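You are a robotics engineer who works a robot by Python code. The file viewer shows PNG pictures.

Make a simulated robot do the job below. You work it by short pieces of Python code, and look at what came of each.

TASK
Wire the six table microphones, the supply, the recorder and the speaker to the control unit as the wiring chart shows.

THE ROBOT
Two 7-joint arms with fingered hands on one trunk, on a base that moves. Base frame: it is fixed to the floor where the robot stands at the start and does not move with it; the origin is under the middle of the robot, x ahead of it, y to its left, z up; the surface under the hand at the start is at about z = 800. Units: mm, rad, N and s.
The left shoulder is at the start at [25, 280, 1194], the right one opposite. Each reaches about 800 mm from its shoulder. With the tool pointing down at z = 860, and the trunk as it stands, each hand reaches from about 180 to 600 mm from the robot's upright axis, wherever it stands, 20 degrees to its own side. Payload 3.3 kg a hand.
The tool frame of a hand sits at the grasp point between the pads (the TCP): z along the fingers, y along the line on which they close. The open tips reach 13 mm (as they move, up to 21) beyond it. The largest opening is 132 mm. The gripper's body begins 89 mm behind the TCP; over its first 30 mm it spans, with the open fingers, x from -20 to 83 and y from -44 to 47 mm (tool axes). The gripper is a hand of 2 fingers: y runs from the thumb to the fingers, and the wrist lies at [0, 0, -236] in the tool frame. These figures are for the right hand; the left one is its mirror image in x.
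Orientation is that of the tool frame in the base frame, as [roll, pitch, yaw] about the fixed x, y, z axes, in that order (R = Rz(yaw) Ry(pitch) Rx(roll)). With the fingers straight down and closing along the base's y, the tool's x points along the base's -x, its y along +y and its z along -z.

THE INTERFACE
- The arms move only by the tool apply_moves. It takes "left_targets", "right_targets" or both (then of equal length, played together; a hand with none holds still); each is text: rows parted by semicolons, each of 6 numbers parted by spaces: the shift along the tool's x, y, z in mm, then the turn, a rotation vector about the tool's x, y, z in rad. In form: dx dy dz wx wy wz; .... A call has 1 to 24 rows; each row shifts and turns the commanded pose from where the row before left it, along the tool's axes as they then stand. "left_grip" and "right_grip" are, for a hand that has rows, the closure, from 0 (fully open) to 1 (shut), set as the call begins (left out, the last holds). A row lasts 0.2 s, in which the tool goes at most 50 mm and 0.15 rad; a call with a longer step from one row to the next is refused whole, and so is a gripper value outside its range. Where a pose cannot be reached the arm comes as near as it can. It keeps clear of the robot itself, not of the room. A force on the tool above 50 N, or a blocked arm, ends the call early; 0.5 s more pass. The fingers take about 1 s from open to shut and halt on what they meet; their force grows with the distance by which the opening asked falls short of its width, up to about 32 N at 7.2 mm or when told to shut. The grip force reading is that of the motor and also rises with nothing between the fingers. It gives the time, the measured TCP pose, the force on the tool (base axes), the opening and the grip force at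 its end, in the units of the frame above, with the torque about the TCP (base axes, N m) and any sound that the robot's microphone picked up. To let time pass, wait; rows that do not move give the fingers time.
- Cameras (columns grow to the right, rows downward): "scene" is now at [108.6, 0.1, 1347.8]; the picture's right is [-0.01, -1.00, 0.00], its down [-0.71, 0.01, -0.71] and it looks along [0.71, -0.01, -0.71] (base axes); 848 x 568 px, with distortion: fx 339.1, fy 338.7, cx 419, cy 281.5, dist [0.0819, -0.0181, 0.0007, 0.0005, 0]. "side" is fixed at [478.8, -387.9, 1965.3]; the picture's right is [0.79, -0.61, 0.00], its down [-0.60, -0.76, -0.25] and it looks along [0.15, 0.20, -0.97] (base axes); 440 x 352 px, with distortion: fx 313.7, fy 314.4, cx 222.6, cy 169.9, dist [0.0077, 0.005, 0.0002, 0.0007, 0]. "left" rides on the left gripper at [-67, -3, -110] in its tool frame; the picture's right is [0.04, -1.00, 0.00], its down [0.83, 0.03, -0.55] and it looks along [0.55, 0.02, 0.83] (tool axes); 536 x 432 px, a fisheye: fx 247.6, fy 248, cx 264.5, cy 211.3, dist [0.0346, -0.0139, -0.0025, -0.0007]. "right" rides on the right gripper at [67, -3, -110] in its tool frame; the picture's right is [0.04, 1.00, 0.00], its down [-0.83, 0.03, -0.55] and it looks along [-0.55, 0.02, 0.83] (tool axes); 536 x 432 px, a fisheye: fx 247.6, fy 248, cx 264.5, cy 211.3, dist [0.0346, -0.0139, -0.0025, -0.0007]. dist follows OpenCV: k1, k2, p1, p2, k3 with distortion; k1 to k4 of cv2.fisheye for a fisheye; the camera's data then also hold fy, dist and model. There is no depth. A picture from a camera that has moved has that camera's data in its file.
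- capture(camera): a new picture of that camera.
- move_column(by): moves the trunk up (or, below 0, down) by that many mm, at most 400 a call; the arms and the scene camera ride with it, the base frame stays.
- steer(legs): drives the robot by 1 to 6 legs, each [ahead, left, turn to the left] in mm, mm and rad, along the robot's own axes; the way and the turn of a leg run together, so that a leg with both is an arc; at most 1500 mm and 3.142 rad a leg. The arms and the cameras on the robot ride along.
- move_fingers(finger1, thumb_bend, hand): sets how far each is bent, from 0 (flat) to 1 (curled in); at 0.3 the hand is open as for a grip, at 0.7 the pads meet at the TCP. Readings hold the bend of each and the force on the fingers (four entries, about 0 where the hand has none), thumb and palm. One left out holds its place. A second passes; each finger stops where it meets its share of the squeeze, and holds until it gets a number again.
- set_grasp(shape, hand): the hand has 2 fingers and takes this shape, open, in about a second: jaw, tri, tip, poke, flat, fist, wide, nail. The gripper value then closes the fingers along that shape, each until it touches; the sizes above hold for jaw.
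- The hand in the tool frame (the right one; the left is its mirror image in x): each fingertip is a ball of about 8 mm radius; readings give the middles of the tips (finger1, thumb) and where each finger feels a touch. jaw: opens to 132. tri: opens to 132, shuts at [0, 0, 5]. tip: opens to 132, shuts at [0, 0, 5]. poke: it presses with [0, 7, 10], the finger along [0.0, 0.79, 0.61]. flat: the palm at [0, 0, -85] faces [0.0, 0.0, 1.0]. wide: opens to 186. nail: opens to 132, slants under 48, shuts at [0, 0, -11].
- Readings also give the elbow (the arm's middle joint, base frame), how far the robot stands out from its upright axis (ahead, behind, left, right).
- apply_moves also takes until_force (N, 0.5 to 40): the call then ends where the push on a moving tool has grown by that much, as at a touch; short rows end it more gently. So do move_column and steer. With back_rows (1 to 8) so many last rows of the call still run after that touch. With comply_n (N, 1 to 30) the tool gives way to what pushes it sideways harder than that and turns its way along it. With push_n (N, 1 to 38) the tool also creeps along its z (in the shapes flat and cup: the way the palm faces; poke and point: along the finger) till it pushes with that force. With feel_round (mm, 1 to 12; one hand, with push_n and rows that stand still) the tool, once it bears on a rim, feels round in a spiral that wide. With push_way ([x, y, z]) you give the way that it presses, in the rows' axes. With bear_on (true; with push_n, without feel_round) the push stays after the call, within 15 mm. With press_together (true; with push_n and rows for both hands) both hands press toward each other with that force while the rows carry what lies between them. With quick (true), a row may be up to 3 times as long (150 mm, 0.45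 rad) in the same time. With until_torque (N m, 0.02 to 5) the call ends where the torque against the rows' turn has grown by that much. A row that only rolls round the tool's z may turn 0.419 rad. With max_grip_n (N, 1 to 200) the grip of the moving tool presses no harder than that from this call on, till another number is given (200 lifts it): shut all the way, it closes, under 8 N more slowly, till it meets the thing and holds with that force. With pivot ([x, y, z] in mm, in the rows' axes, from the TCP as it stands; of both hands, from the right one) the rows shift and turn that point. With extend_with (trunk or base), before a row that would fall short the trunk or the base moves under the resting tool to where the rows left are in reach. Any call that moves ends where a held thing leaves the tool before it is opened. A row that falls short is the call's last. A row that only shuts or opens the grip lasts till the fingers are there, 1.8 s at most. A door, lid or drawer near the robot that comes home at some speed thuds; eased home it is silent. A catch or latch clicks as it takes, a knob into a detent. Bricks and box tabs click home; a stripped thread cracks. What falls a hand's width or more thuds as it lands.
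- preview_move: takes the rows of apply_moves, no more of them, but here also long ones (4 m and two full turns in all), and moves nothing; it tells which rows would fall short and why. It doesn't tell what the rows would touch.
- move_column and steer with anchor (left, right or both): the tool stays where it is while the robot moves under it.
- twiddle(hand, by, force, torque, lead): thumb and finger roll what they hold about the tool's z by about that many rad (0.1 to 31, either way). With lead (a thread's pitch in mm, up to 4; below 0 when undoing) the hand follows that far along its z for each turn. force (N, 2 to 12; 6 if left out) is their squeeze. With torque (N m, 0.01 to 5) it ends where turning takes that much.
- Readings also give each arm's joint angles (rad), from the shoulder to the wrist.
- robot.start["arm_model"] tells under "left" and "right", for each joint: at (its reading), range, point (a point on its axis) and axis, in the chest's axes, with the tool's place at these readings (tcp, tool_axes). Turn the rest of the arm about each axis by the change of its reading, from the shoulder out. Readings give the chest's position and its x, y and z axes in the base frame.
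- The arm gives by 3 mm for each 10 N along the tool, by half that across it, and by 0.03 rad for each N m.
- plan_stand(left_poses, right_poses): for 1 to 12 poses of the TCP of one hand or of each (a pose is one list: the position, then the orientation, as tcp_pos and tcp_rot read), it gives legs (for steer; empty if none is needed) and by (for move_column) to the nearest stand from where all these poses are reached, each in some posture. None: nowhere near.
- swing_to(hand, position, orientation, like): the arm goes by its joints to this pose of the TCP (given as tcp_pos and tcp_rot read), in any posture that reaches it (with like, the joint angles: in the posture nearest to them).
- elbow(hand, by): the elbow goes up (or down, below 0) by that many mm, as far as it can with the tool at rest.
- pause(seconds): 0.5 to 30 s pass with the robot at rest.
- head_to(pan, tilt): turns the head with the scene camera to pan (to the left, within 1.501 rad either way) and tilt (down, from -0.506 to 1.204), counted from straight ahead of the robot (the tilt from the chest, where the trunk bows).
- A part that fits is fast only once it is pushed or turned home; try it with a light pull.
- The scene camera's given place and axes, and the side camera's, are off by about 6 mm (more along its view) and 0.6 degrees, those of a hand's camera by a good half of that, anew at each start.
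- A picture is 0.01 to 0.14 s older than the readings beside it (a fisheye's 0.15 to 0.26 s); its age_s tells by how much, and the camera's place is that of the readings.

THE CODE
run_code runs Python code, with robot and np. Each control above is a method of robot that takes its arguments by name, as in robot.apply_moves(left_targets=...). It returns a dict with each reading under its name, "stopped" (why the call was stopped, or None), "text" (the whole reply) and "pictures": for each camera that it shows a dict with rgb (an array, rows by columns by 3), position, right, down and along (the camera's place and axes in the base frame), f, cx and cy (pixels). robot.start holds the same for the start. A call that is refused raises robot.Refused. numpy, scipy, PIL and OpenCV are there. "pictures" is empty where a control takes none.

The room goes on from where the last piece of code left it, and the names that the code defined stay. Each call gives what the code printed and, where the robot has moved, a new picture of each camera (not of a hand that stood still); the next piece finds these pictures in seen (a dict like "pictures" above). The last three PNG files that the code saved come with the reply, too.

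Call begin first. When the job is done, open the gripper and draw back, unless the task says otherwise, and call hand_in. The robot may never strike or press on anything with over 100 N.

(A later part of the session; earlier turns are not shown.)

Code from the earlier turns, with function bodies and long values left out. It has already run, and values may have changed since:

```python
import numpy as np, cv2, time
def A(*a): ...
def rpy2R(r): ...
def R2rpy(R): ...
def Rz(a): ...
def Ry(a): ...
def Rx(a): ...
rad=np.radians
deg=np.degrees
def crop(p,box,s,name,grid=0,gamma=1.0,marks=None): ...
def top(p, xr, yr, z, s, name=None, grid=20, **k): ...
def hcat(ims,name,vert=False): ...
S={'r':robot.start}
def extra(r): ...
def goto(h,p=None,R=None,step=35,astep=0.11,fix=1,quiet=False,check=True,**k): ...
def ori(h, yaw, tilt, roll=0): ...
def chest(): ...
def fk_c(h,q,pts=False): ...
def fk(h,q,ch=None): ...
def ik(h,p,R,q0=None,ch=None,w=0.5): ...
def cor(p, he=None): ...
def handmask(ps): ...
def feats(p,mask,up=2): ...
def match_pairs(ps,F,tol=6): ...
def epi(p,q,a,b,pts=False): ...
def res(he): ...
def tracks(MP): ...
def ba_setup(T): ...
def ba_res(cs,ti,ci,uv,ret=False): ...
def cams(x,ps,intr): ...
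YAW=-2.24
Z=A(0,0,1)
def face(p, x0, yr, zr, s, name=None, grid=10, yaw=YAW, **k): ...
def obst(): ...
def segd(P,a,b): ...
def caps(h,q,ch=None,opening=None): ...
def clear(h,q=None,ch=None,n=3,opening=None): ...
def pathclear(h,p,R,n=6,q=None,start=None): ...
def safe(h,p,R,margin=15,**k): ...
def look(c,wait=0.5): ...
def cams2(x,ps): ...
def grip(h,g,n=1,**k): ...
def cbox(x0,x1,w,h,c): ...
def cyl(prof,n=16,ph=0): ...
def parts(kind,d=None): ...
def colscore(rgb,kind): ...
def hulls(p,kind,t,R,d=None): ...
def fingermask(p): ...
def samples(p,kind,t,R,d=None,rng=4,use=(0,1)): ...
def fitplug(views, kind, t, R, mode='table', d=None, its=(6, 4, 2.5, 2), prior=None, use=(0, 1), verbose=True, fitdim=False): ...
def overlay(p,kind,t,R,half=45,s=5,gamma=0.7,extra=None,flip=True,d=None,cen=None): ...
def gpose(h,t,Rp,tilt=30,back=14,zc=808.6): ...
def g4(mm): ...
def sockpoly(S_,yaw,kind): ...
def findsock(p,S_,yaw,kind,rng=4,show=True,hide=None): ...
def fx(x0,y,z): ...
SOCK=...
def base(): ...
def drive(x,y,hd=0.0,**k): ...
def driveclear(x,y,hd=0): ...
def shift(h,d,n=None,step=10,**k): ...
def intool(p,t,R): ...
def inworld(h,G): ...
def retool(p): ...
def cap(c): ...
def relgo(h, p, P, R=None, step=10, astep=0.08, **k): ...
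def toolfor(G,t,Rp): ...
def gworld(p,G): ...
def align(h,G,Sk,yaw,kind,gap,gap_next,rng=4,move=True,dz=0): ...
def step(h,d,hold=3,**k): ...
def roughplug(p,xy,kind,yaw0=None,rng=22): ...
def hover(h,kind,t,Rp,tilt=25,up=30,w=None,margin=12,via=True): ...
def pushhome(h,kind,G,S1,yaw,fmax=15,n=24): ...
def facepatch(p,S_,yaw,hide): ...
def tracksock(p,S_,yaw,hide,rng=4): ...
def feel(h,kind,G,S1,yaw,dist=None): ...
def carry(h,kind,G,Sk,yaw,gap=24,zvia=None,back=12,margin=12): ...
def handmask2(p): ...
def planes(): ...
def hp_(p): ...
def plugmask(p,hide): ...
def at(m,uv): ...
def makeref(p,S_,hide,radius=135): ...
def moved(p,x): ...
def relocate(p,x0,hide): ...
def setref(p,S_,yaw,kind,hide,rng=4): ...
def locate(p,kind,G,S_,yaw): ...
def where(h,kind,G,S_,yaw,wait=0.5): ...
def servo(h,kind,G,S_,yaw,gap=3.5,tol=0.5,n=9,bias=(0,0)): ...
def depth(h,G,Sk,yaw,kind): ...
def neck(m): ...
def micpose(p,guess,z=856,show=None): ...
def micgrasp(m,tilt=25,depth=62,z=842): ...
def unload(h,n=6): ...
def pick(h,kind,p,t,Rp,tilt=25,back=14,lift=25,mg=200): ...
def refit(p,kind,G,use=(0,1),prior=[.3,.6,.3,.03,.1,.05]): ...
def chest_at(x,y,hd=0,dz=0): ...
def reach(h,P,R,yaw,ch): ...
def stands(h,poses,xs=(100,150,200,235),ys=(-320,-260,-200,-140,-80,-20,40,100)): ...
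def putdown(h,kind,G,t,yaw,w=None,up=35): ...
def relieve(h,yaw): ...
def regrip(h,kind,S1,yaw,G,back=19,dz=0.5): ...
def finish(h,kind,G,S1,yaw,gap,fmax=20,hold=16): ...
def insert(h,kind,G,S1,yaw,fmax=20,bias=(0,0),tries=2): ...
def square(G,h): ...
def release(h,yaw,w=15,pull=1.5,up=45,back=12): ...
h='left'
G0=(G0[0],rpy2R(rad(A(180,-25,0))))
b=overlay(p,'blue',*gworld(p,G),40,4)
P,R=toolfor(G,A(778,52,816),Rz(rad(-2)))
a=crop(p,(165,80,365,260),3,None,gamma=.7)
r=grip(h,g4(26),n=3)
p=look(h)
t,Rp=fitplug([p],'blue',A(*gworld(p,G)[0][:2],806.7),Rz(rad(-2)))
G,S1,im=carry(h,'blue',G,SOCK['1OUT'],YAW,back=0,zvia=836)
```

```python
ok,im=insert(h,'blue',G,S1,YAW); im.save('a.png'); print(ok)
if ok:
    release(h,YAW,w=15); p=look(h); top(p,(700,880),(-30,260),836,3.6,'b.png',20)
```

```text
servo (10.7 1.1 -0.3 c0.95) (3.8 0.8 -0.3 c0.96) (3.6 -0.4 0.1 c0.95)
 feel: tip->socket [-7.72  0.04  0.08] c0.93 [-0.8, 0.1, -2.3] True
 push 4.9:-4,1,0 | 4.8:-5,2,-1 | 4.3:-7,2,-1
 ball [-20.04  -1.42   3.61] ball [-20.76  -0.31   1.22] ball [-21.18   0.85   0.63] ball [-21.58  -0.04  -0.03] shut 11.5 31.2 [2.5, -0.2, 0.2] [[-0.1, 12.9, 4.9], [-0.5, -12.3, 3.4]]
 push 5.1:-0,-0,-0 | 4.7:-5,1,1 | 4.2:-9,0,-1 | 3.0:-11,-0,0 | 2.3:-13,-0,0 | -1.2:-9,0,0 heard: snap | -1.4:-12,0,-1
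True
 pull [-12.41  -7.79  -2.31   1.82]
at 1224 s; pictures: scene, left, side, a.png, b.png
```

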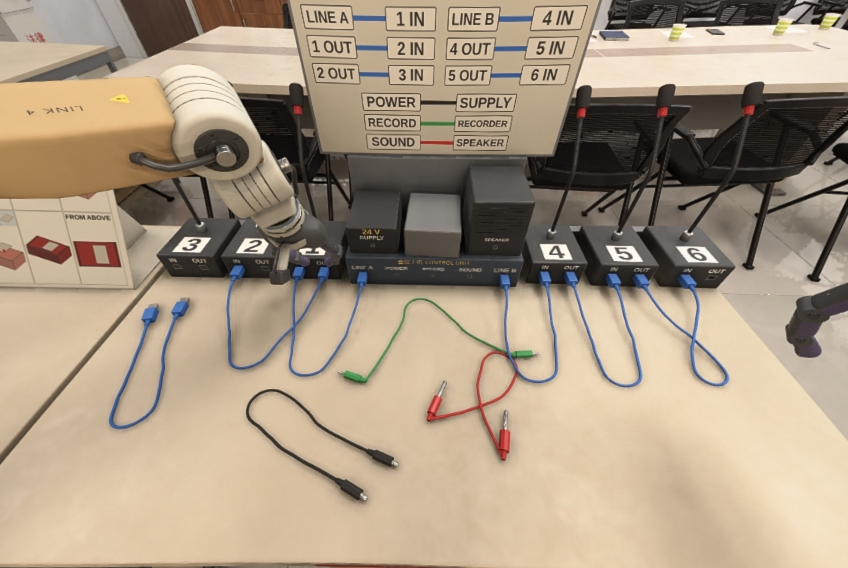

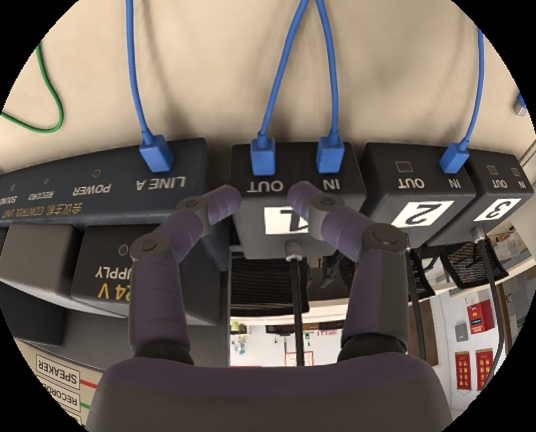

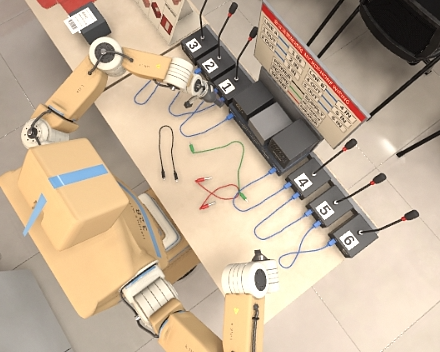

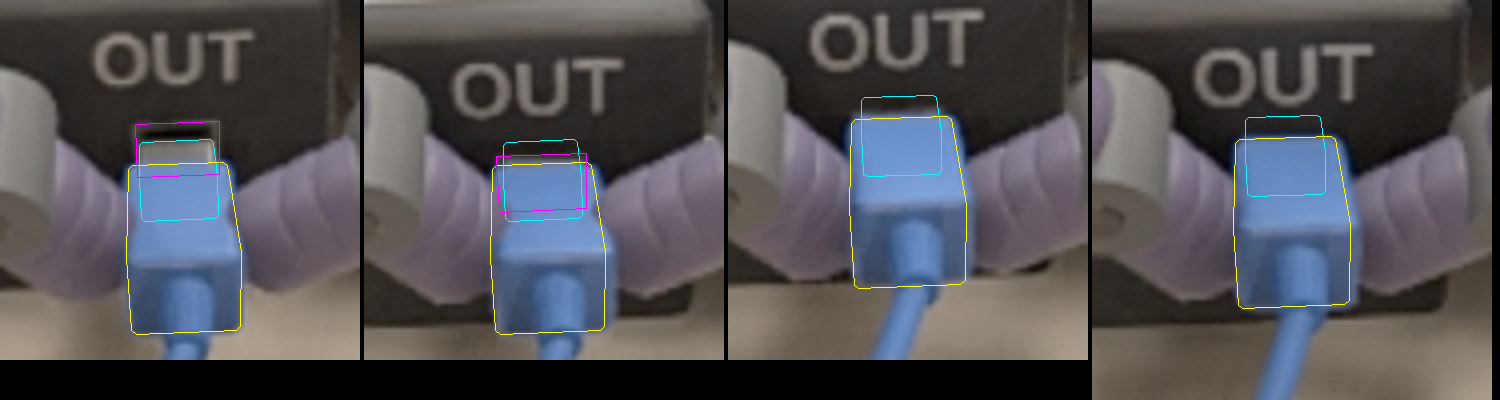

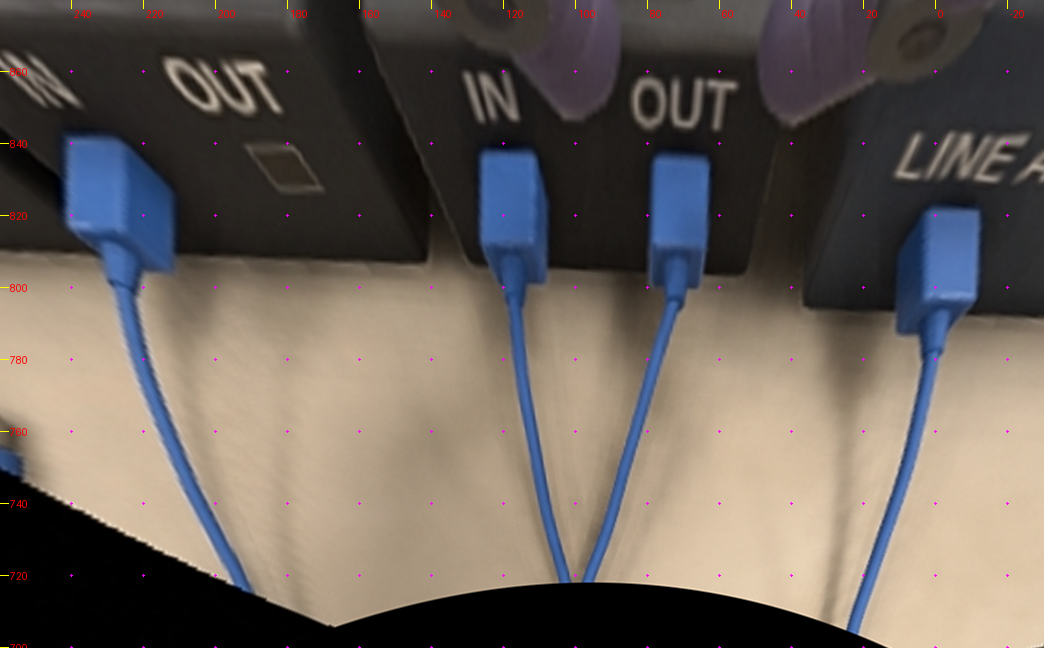

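```python
r=safe(h,A(720,120,910),ori(h,0,20),quiet=True,fix=0)
stands('left',[(gpose('left',A(760,360,807),Rz(rad(12)),25)+(12,)),(gpose('left',SOCK['3IN'],Rz(rad(-2)),25,zc=830)+(-2,)),(gpose('left',SOCK['2OUT'],Rz(rad(-2)),25,zc=830)+(-2,))],xs=(235,))
print(driveclear(232,20)); r=drive(232,20)
r=safe(h,A(725,335,865),ori(h,5,25),quiet=True,fix=0); p=look(h); top(p,(680,860),(260,420),806.7,4,'a.png',20)
```

```text
-320   -260   -200   -140    -80    -20     40    100
 235   -0.43  -0.15   0.00   0.02   0.11   0.18   0.23   0.06
(188, 'f1', 'neck1', 'left')
base [232.1, 25.6, -0.007] None
at 1228 s; pictures: scene, right, left, side, a.png
```

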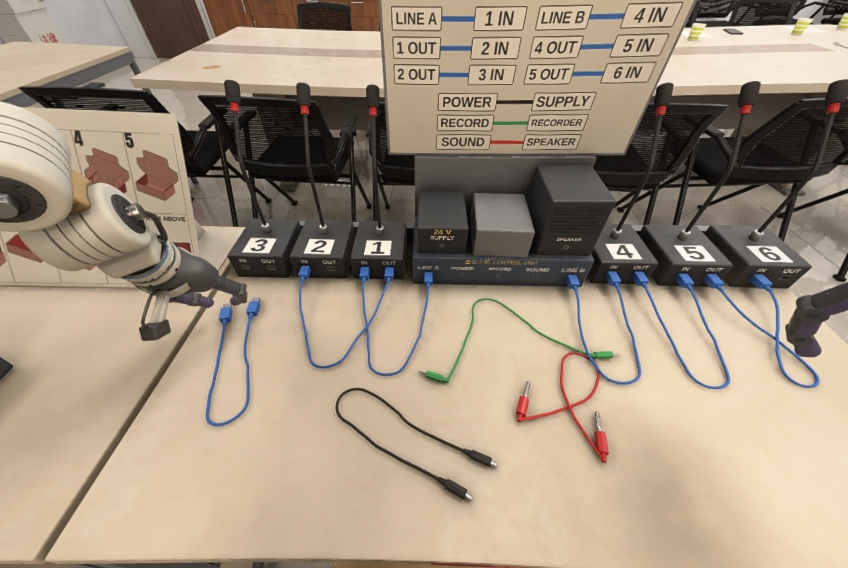

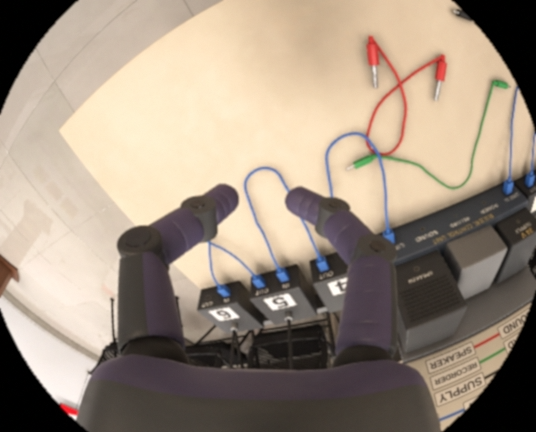

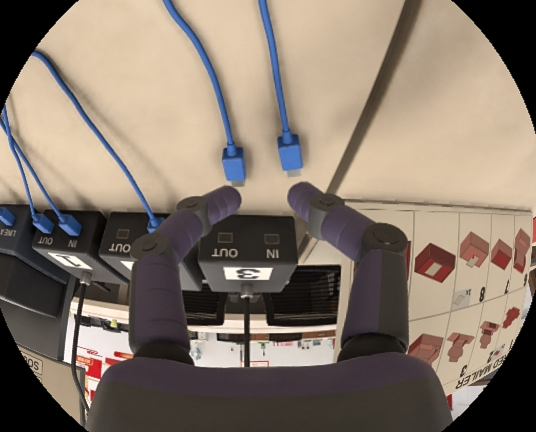

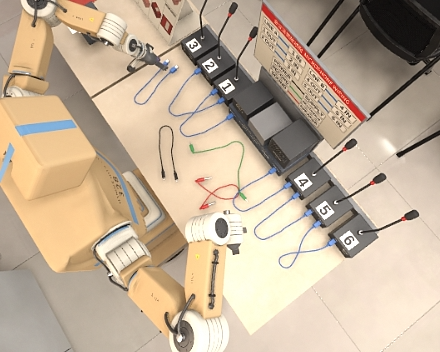

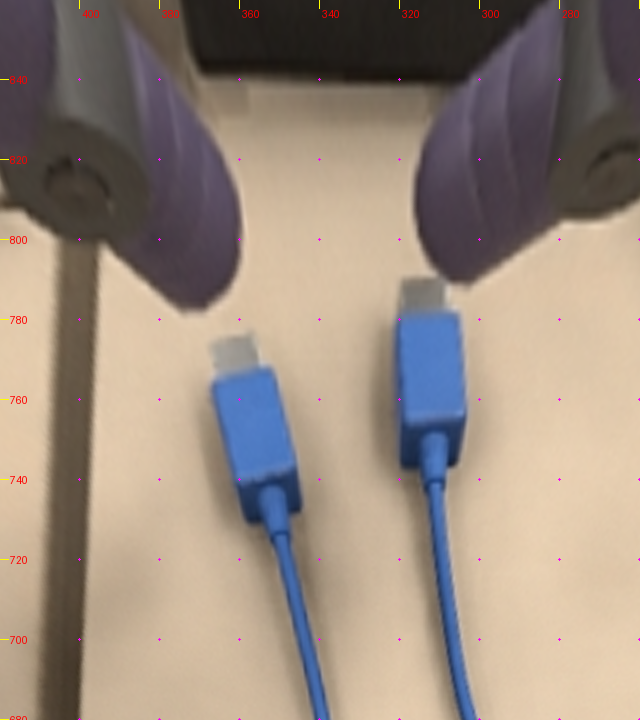

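```python
t,Rp=roughplug(p,(750,357),'blue',12)
p,t,Rp=hover(h,'blue',t,Rp,up=25)
G,im=pick(h,'blue',p,t,Rp,lift=35,back=16); G=square(G,h); im.save('a.png')
G,S1,im=carry(h,'blue',G,SOCK['3IN'],YAW); im.save('b.png')
```

```text
fit blue t [759.59 358.3  806.7 ] rpy [ 0.    0.   14.16] n [72] med 0.17 
 fit blue t [760.27 358.98 806.7 ] rpy [ 0.    0.   14.35] n [83] med 0.22 
 q [1.962, 0.712, -2.084, 1.768, -1.108, -0.229, 1.279] [(100, 'f2', 'mailer'), (164, 'f1', 'neck3')]
 down: tip z 810.3 [0.5, 0.7, 1.5] touched
 grip point in tool [-2.13 -0.34  7.96]
 shut 13.4 32.0 [[-0.6, 13.1, 4.6], [-0.3, -12.7, 3.2]] [-1.2, 0.5, 3.2]
 fit blue t [760.14 358.62 806.98] rpy [ 1.28 -0.01 14.88] n [51] med 0.25 
 G [13.34 -0.17 15.1 ] [-178.59  -25.09   -0.56] -> [12.98 -0.34 15.23] [179.71 -25.94   0.44] lifted 12.6 14.3
 G [12.97 -0.41 14.92] [179.71 -25.77   0.24] 14.4
 socket off dy 2.3 dz -1.0 score 44.8 n 72
 q [1.908, 0.712, -2.061, 1.555, -0.949, -0.112, 0.808] [(66, 'f2', 'mailer'), (124, 'f1', 'neck3')]
at 1244 s; pictures: scene, left, side, a.png, b.png
```

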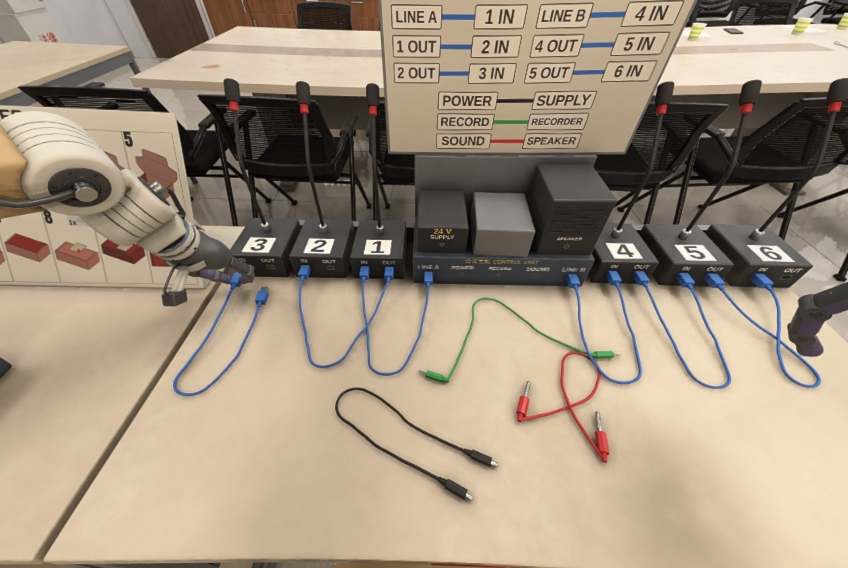

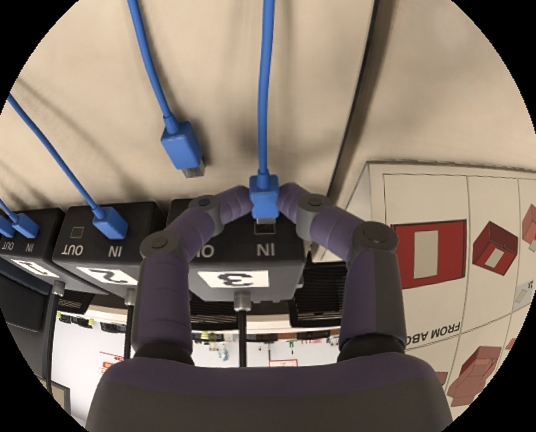

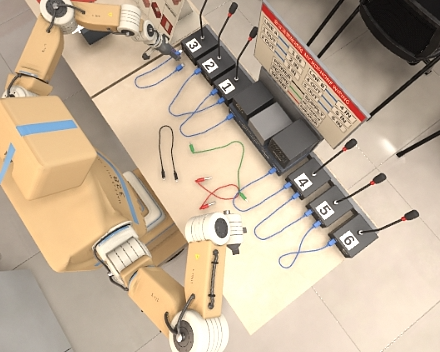

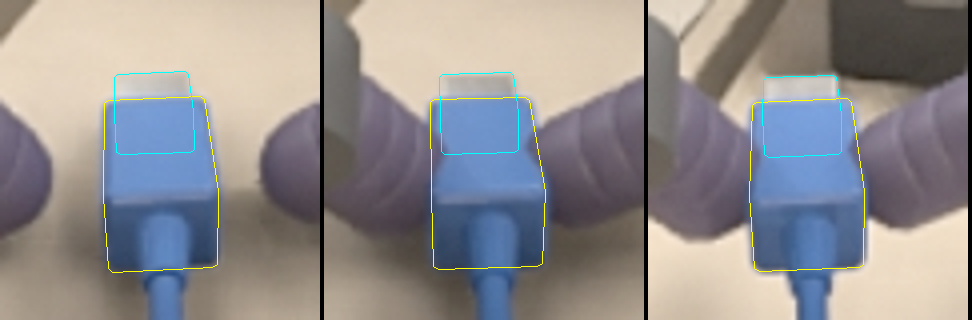

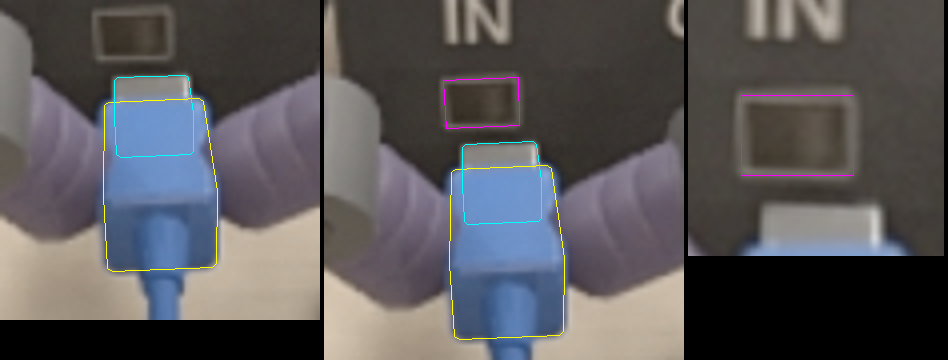

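```python
ok,im=insert(h,'blue',G,S1,YAW); im.save('a.png'); print(ok)
if ok:
    release(h,YAW,w=15); p=look(h); top(p,(720,880),(200,400),807,4,'b.png',20)
```

```text
servo (10.7 -1.1 -0.2 c0.95) (4.4 -0.3 0.8 c0.95) (4.2 -0.2 -0.8 c0.94) (3.8 -0.2 0.7 c0.94) (3.6 0.7 -0.2 c0.94) (3.4 0.8 0.3 c0.95) (3.2 -0.1 -0.2 c0.93)
 feel: tip->socket [-6.33 -0.04  0.53] c0.92 [0.1, 0.8, -0.6] True
 push 5.8:-2,0,-1 | 5.6:-6,-0,-2
 ball [-21.49  -0.84   4.24] ball [-22.67   0.18   1.64] ball [-23.26  -0.09   0.07] shut 14.3 32.3 [2.1, -0.3, -0.4] [[0.2, 12.6, 4.1], [-0.3, -12.5, 2.6]]
 push 6.6:-4,-0,0 | 6.1:-7,-0,-0 | 4.3:-7,1,-1 | 3.8:-7,1,0 | 3.5:-11,-1,-0 | 2.7:-11,-1,-0 | -0.3:-8,-0,-0 heard: snap | -1.1:-8,-1,-2 | -1.4:-11,-0,0
True
 pull [-11.    -7.98  -3.25  -2.6    0.51]
at 1283 s; pictures: scene, left, side, a.png, b.png
```

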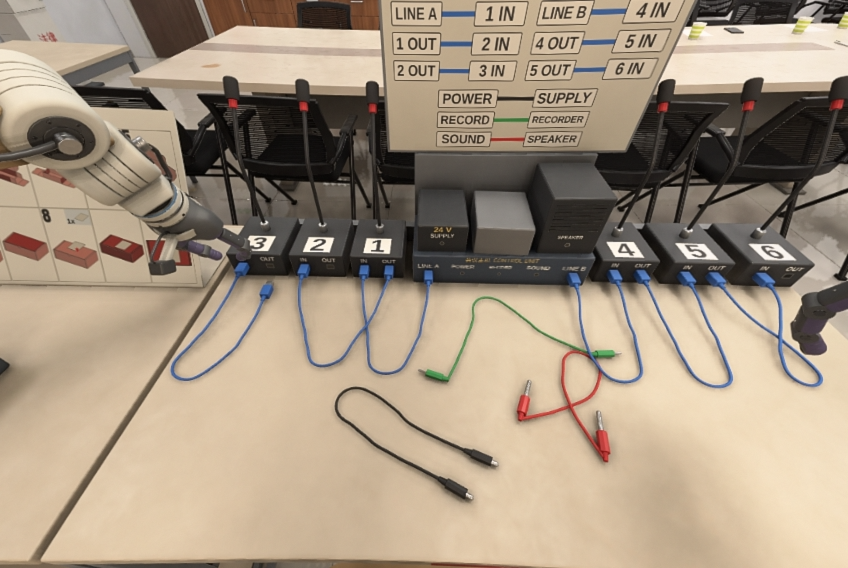

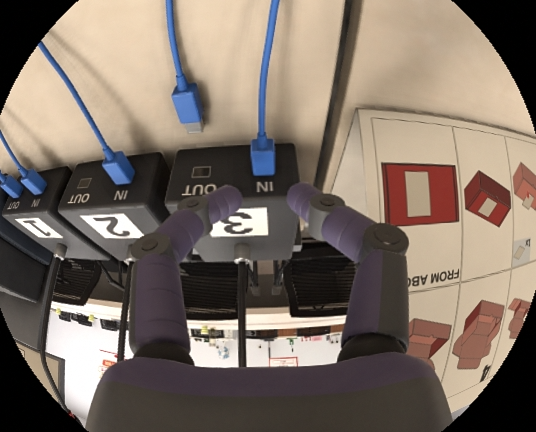

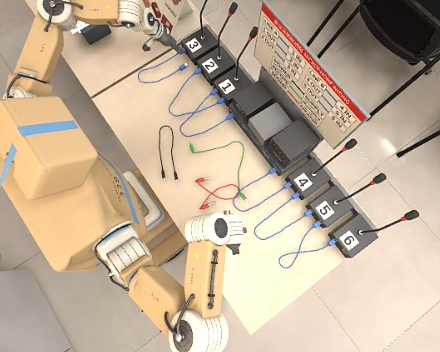

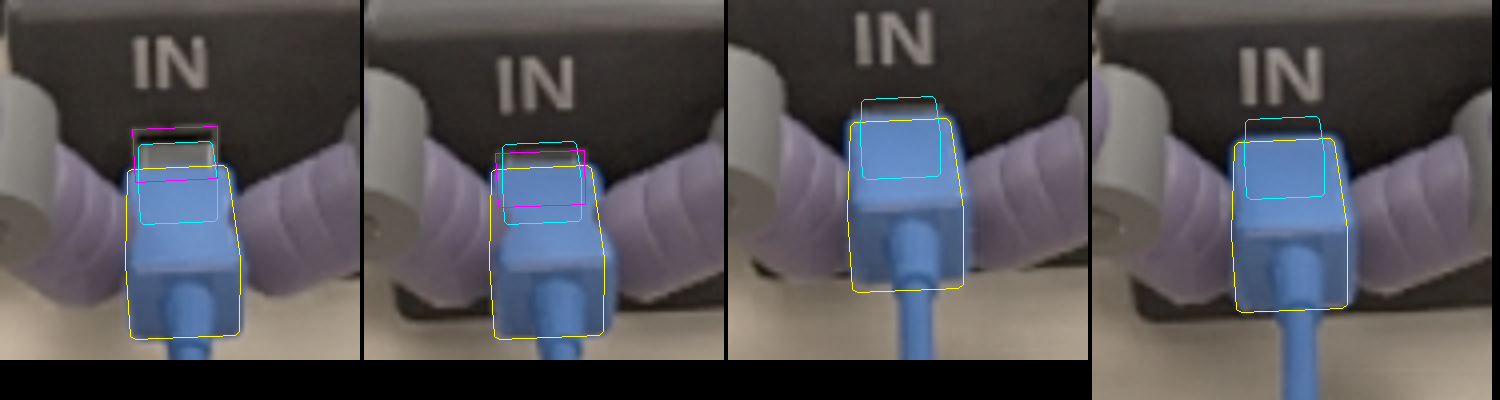

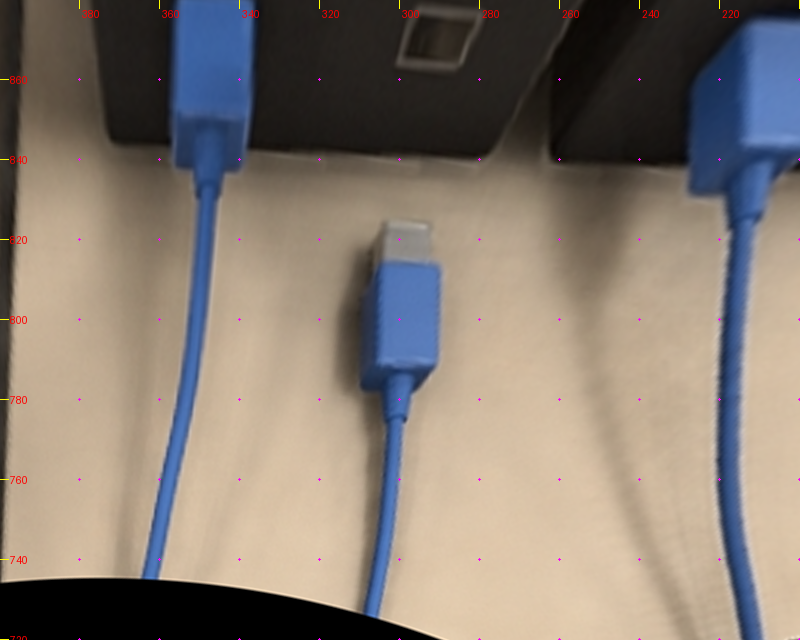

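```python
t,Rp=roughplug(p,(798,301),'blue',-3)
p,t,Rp=hover(h,'blue',t,Rp,up=30,w=9)
G,im=pick(h,'blue',p,t,Rp,lift=30,back=16); G=square(G,h); im.save('a.png')
P,R=toolfor(G,A(790,290,870),Rz(rad(YAW))); r=safe(h,P,R,step=12,quiet=True,fix=0); extra(r)
P,R=toolfor(G,A(790,184,868),Rz(rad(YAW))); r=safe(h,P,R,step=15,quiet=True,fix=0); extra(r)
G,S1,im=carry(h,'blue',G,SOCK['2OUT'],YAW); im.save('b.png')
```

```text
fit blue t [810.11 299.31 806.7 ] rpy [-0.    0.   -2.93] n [72] med 0.21 
 fit blue t [811.74 299.17 806.7 ] rpy [-0.    0.   -1.87] n [85] med 0.27 
 q [1.937, 0.571, -2.059, 1.531, -0.993, -0.073, 0.92] [(100, 'f2', 'mailer'), (119, 'f2', 'neck3')]
 down: tip z 810.3 [0.0, 0.4, 1.2] touched
 grip point in tool [-3.23  0.11  7.48]
 shut 13.4 31.9 [[0.0, 13.2, 4.3], [-0.1, -13.4, 2.9]] [-0.5, 0.7, 2.9]
 fit blue t [810.82 299.02 806.98] rpy [ 1.4  -0.   -1.67] n [45] med 0.21 
 G [11.77 -0.1  13.37] [-178.47  -24.82   -0.48] -> [11.34 -0.43 13.51] [-179.73  -25.78    0.17] lifted 12.7 14.4
 G [11.23 -0.25 13.44] [-179.8   -26.01    0.22] 14.1
 socket off dy 0.3 dz 0.9 score 44.6 n 50
 q [1.862, 0.272, -1.979, 1.461, -1.073, -0.152, 1.162] [(120, 'f2', 'neck2'), (139, 'f1', 'neck1')]
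at 1302 s; pictures: scene, left, side, a.png, b.png
```

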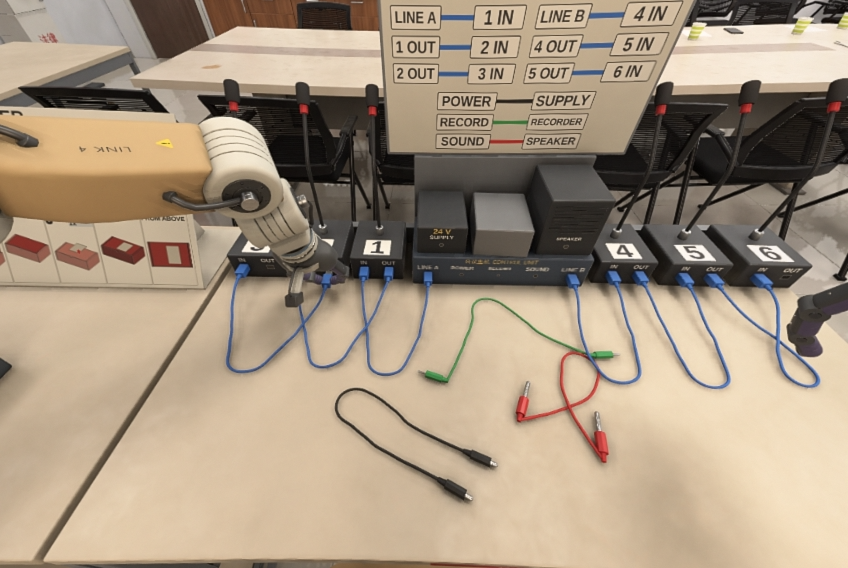

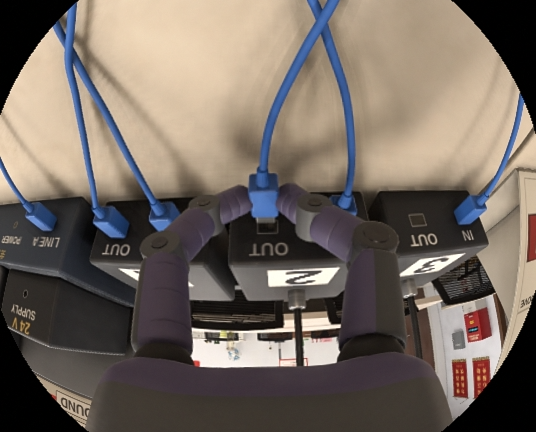

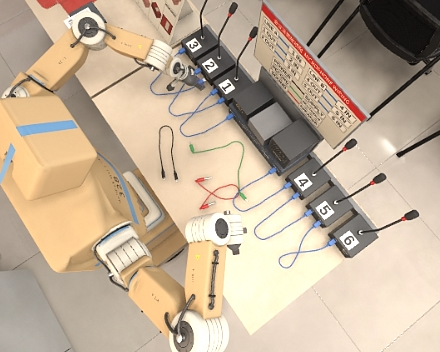

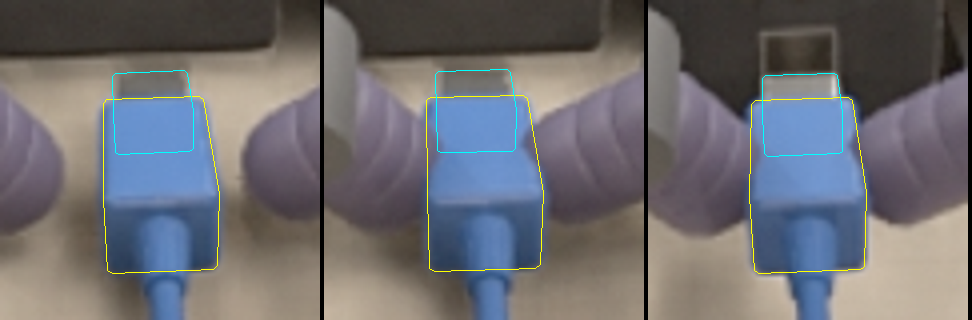

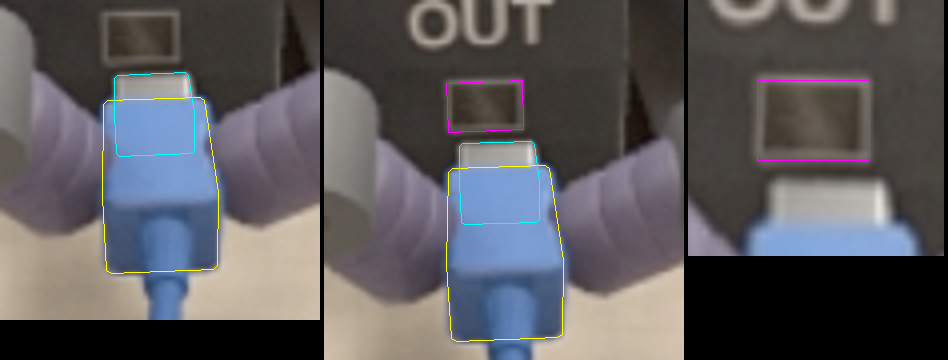

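```python
ok,im=insert(h,'blue',G,S1,YAW); im.save('a.png'); print(ok)
if ok:
    release(h,YAW,w=15); p=look(h); top(p,(720,880),(30,380),836,3.2,'b.png',20)
```

```text
servo (9.2 0.6 0.5 c0.96) (3.3 -0.9 0.2 c0.95) (4.0 0.0 0.7 c0.95) (3.5 0.9 -0.6 c0.95) (3.7 -0.8 0.2 c0.95) (3.5 0.3 -0.6 c0.95) (3.2 0.1 -0.2 c0.96)
 feel: tip->socket [-3.86 -0.46  0.54] c0.95 [-1.3, -0.6, -0.5] True
 push 8.5:-3,-0,1 | 7.1:-4,-1,1 | 6.1:-5,-0,2 | 5.4:-8,-0,2
 ball [-18.66   0.76   1.45] ball [-21.35  -0.34   0.69] shut 12.1 32.3 [1.1, 0.3, 0.4] [[0.0, 12.8, 5.3], [0.1, -12.7, 3.7]]
 push 6.3:0,3,1 | 6.1:-3,3,0 | 5.9:-5,2,0 | 5.4:-7,2,0 | 4.3:-10,2,1 | 1.7:-8,2,-0 heard: snap | 0.4:-9,2,1 | -0.0:-11,2,3
True
 pull [-11.3   -6.05  -0.74   2.28]
at 1338 s; pictures: scene, left, side, a.png, b.png
```

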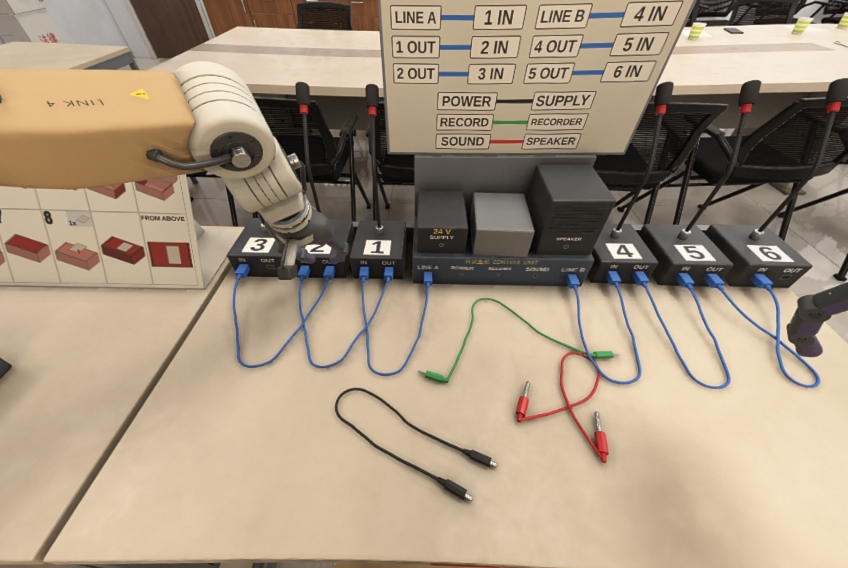

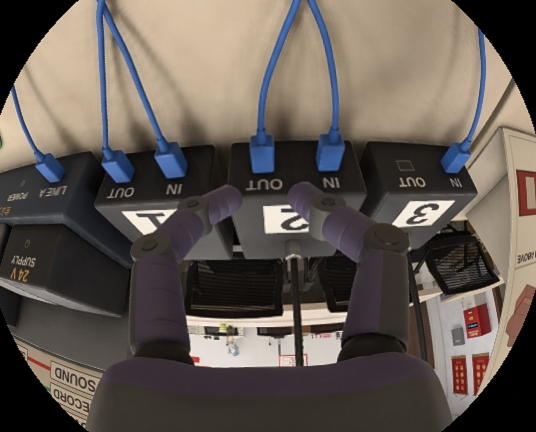

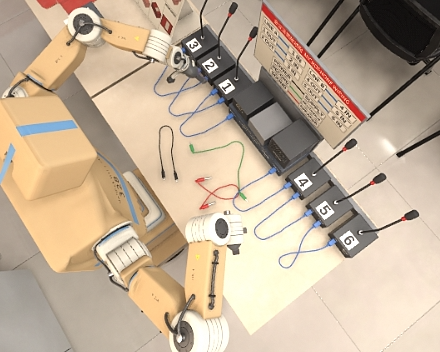

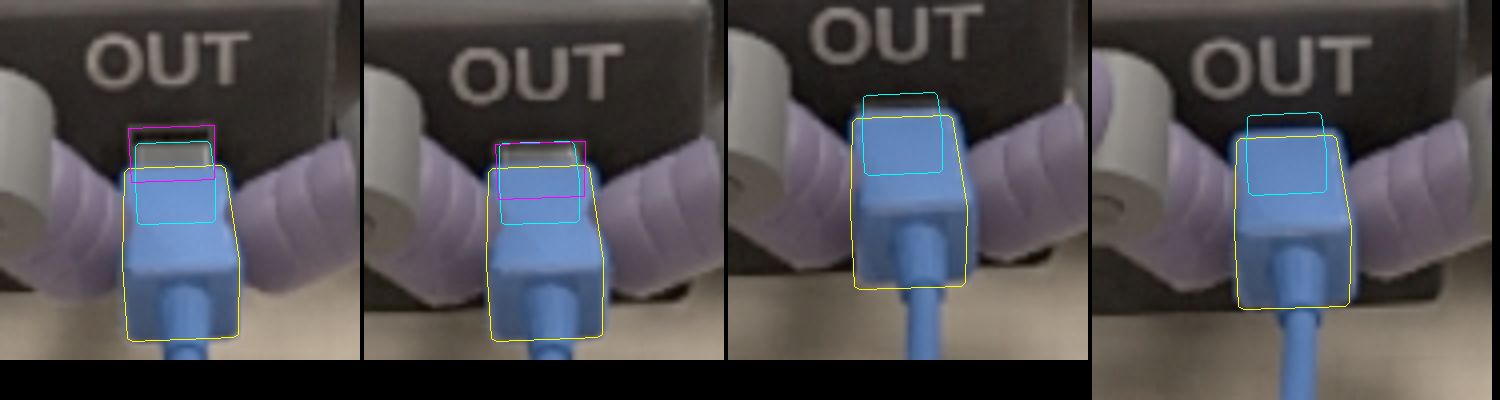

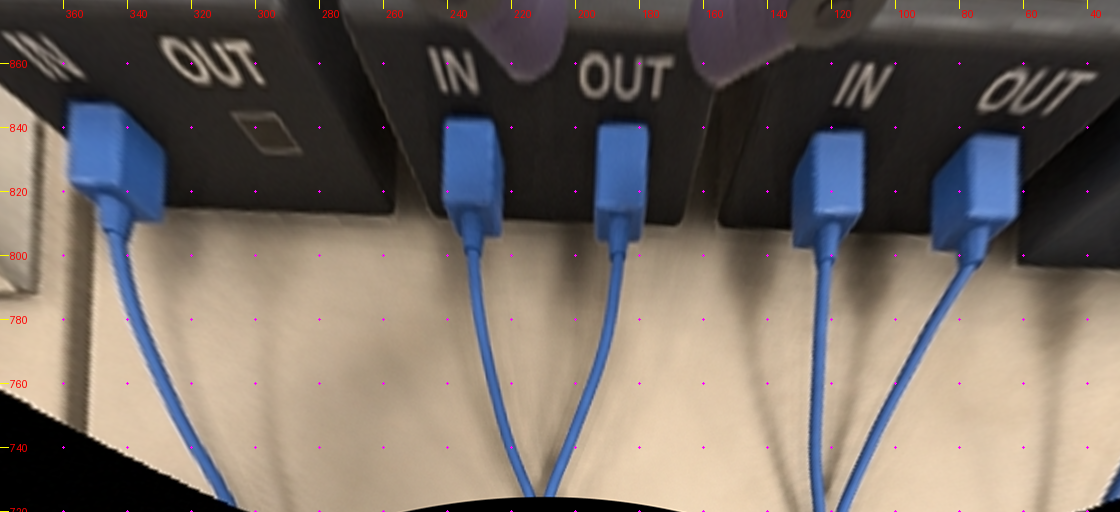

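```python
b=base()
r=safe('left',A(720,230,930),ori('left',0,20),quiet=True,fix=0)
r=safe('left',A(b[0]+330,b[1]+340,980),ori('left',0,10),quiet=True,fix=0)
h='right'
stands(h,[(A(820,-141,905),ori(h,-3,45),-3),(A(770,-141,905),ori(h,-3,45),-3),(A(810,-141,915),ori(h,-3,30),-3)],xs=(235,))
r=safe(h,A(720,-141,960),ori(h,-3,40),quiet=True,fix=0); p1=look(h)
r=safe(h,A(800,-141,985),ori(h,-3,30),quiet=True,fix=0); p2=look(h); print(S['r']['right_joint angles'],clear(h))
a=face(p1,822,(-300,20),(850,1000),3.5,None,20); b=top(p2,(790,970),(-300,20),929,3.5,None,20,gamma=0.6); hcat([a,b],'a.png',vert=True)
```

```text
-320   -260   -200   -140    -80    -20     40    100
 235   -1.10  -0.70  -0.30  -0.17   0.01   0.22   0.37   0.33
[2.278, 0.148, -2.162, 1.431, -1.038, 0.197, 1.335] [(31, 'f2', 'speaker'), (153, 'f1', 'chart'), (227, 'f2', 'neck4')]
at 1346 s; pictures: scene, right, left, side, a.png
```

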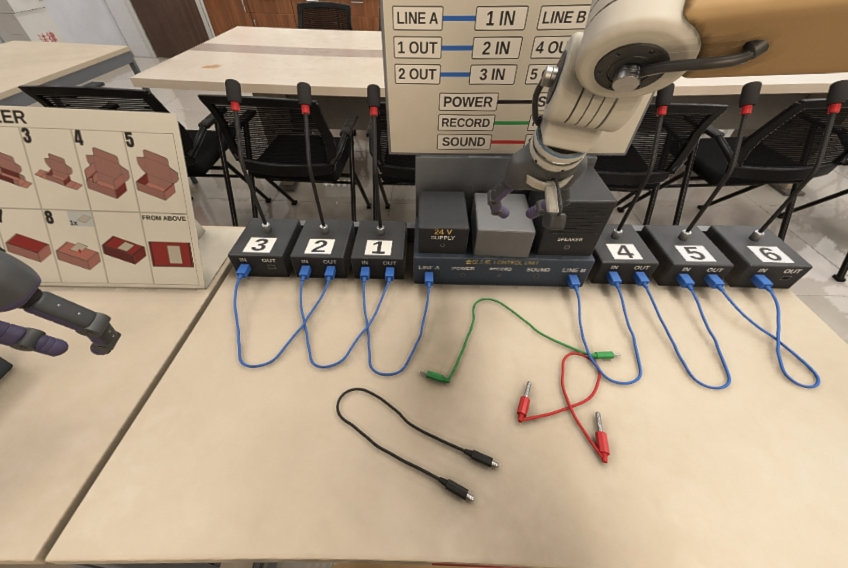

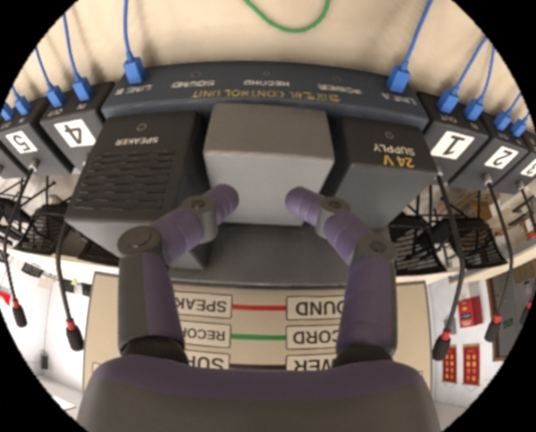

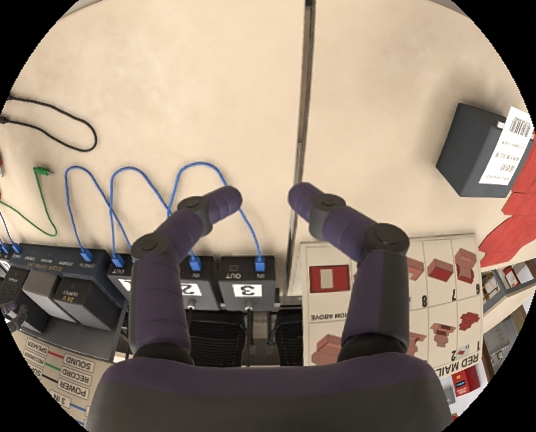

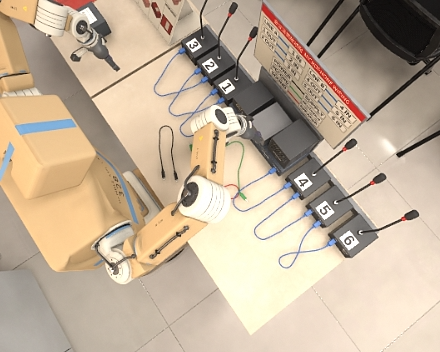

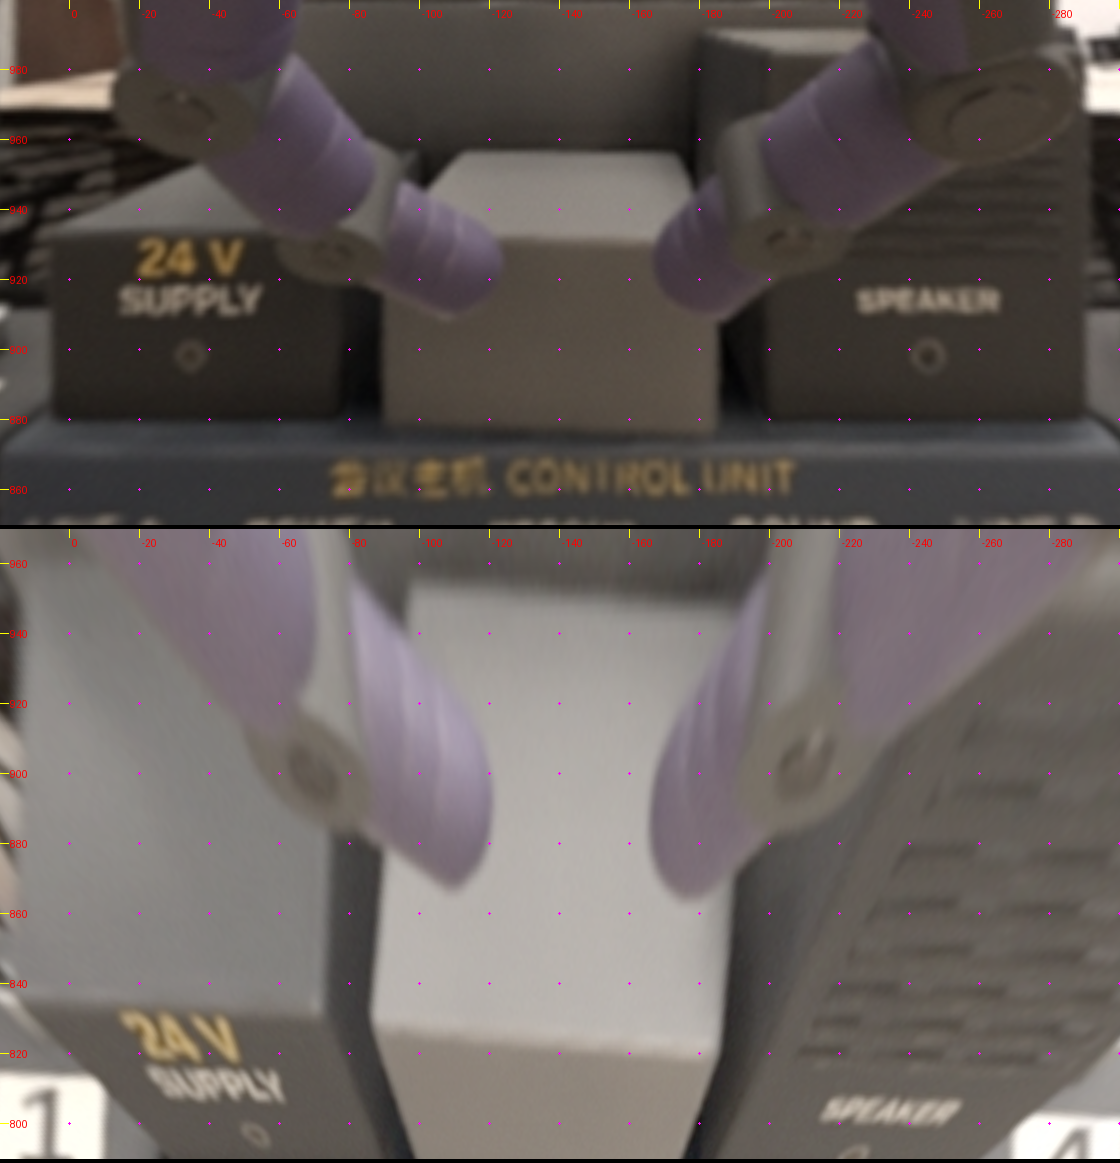

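```python
r=safe(h,A(745,-141,985),ori(h,-3,20),quiet=True,fix=0,grip=g4(110)); r=grip(h,g4(110),n=2); print(r['right_fingertips'],r['right_opening']); p3=look(h)
r=safe(h,A(730,-141,900),ori(h,-3,50),quiet=True,fix=0); p4=look(h)
crop(p3,(150,130,390,300),5,'a.png',grid=10,gamma=0.55); crop(p4,(150,130,390,300),5,'b.png',grid=10,gamma=0.55)
```

```text
[[-0.2, 62.9, 5.0], [-1.0, -63.2, 5.1]] 108.0
at 1350 s; pictures: scene, right, side, a.png, b.png
```

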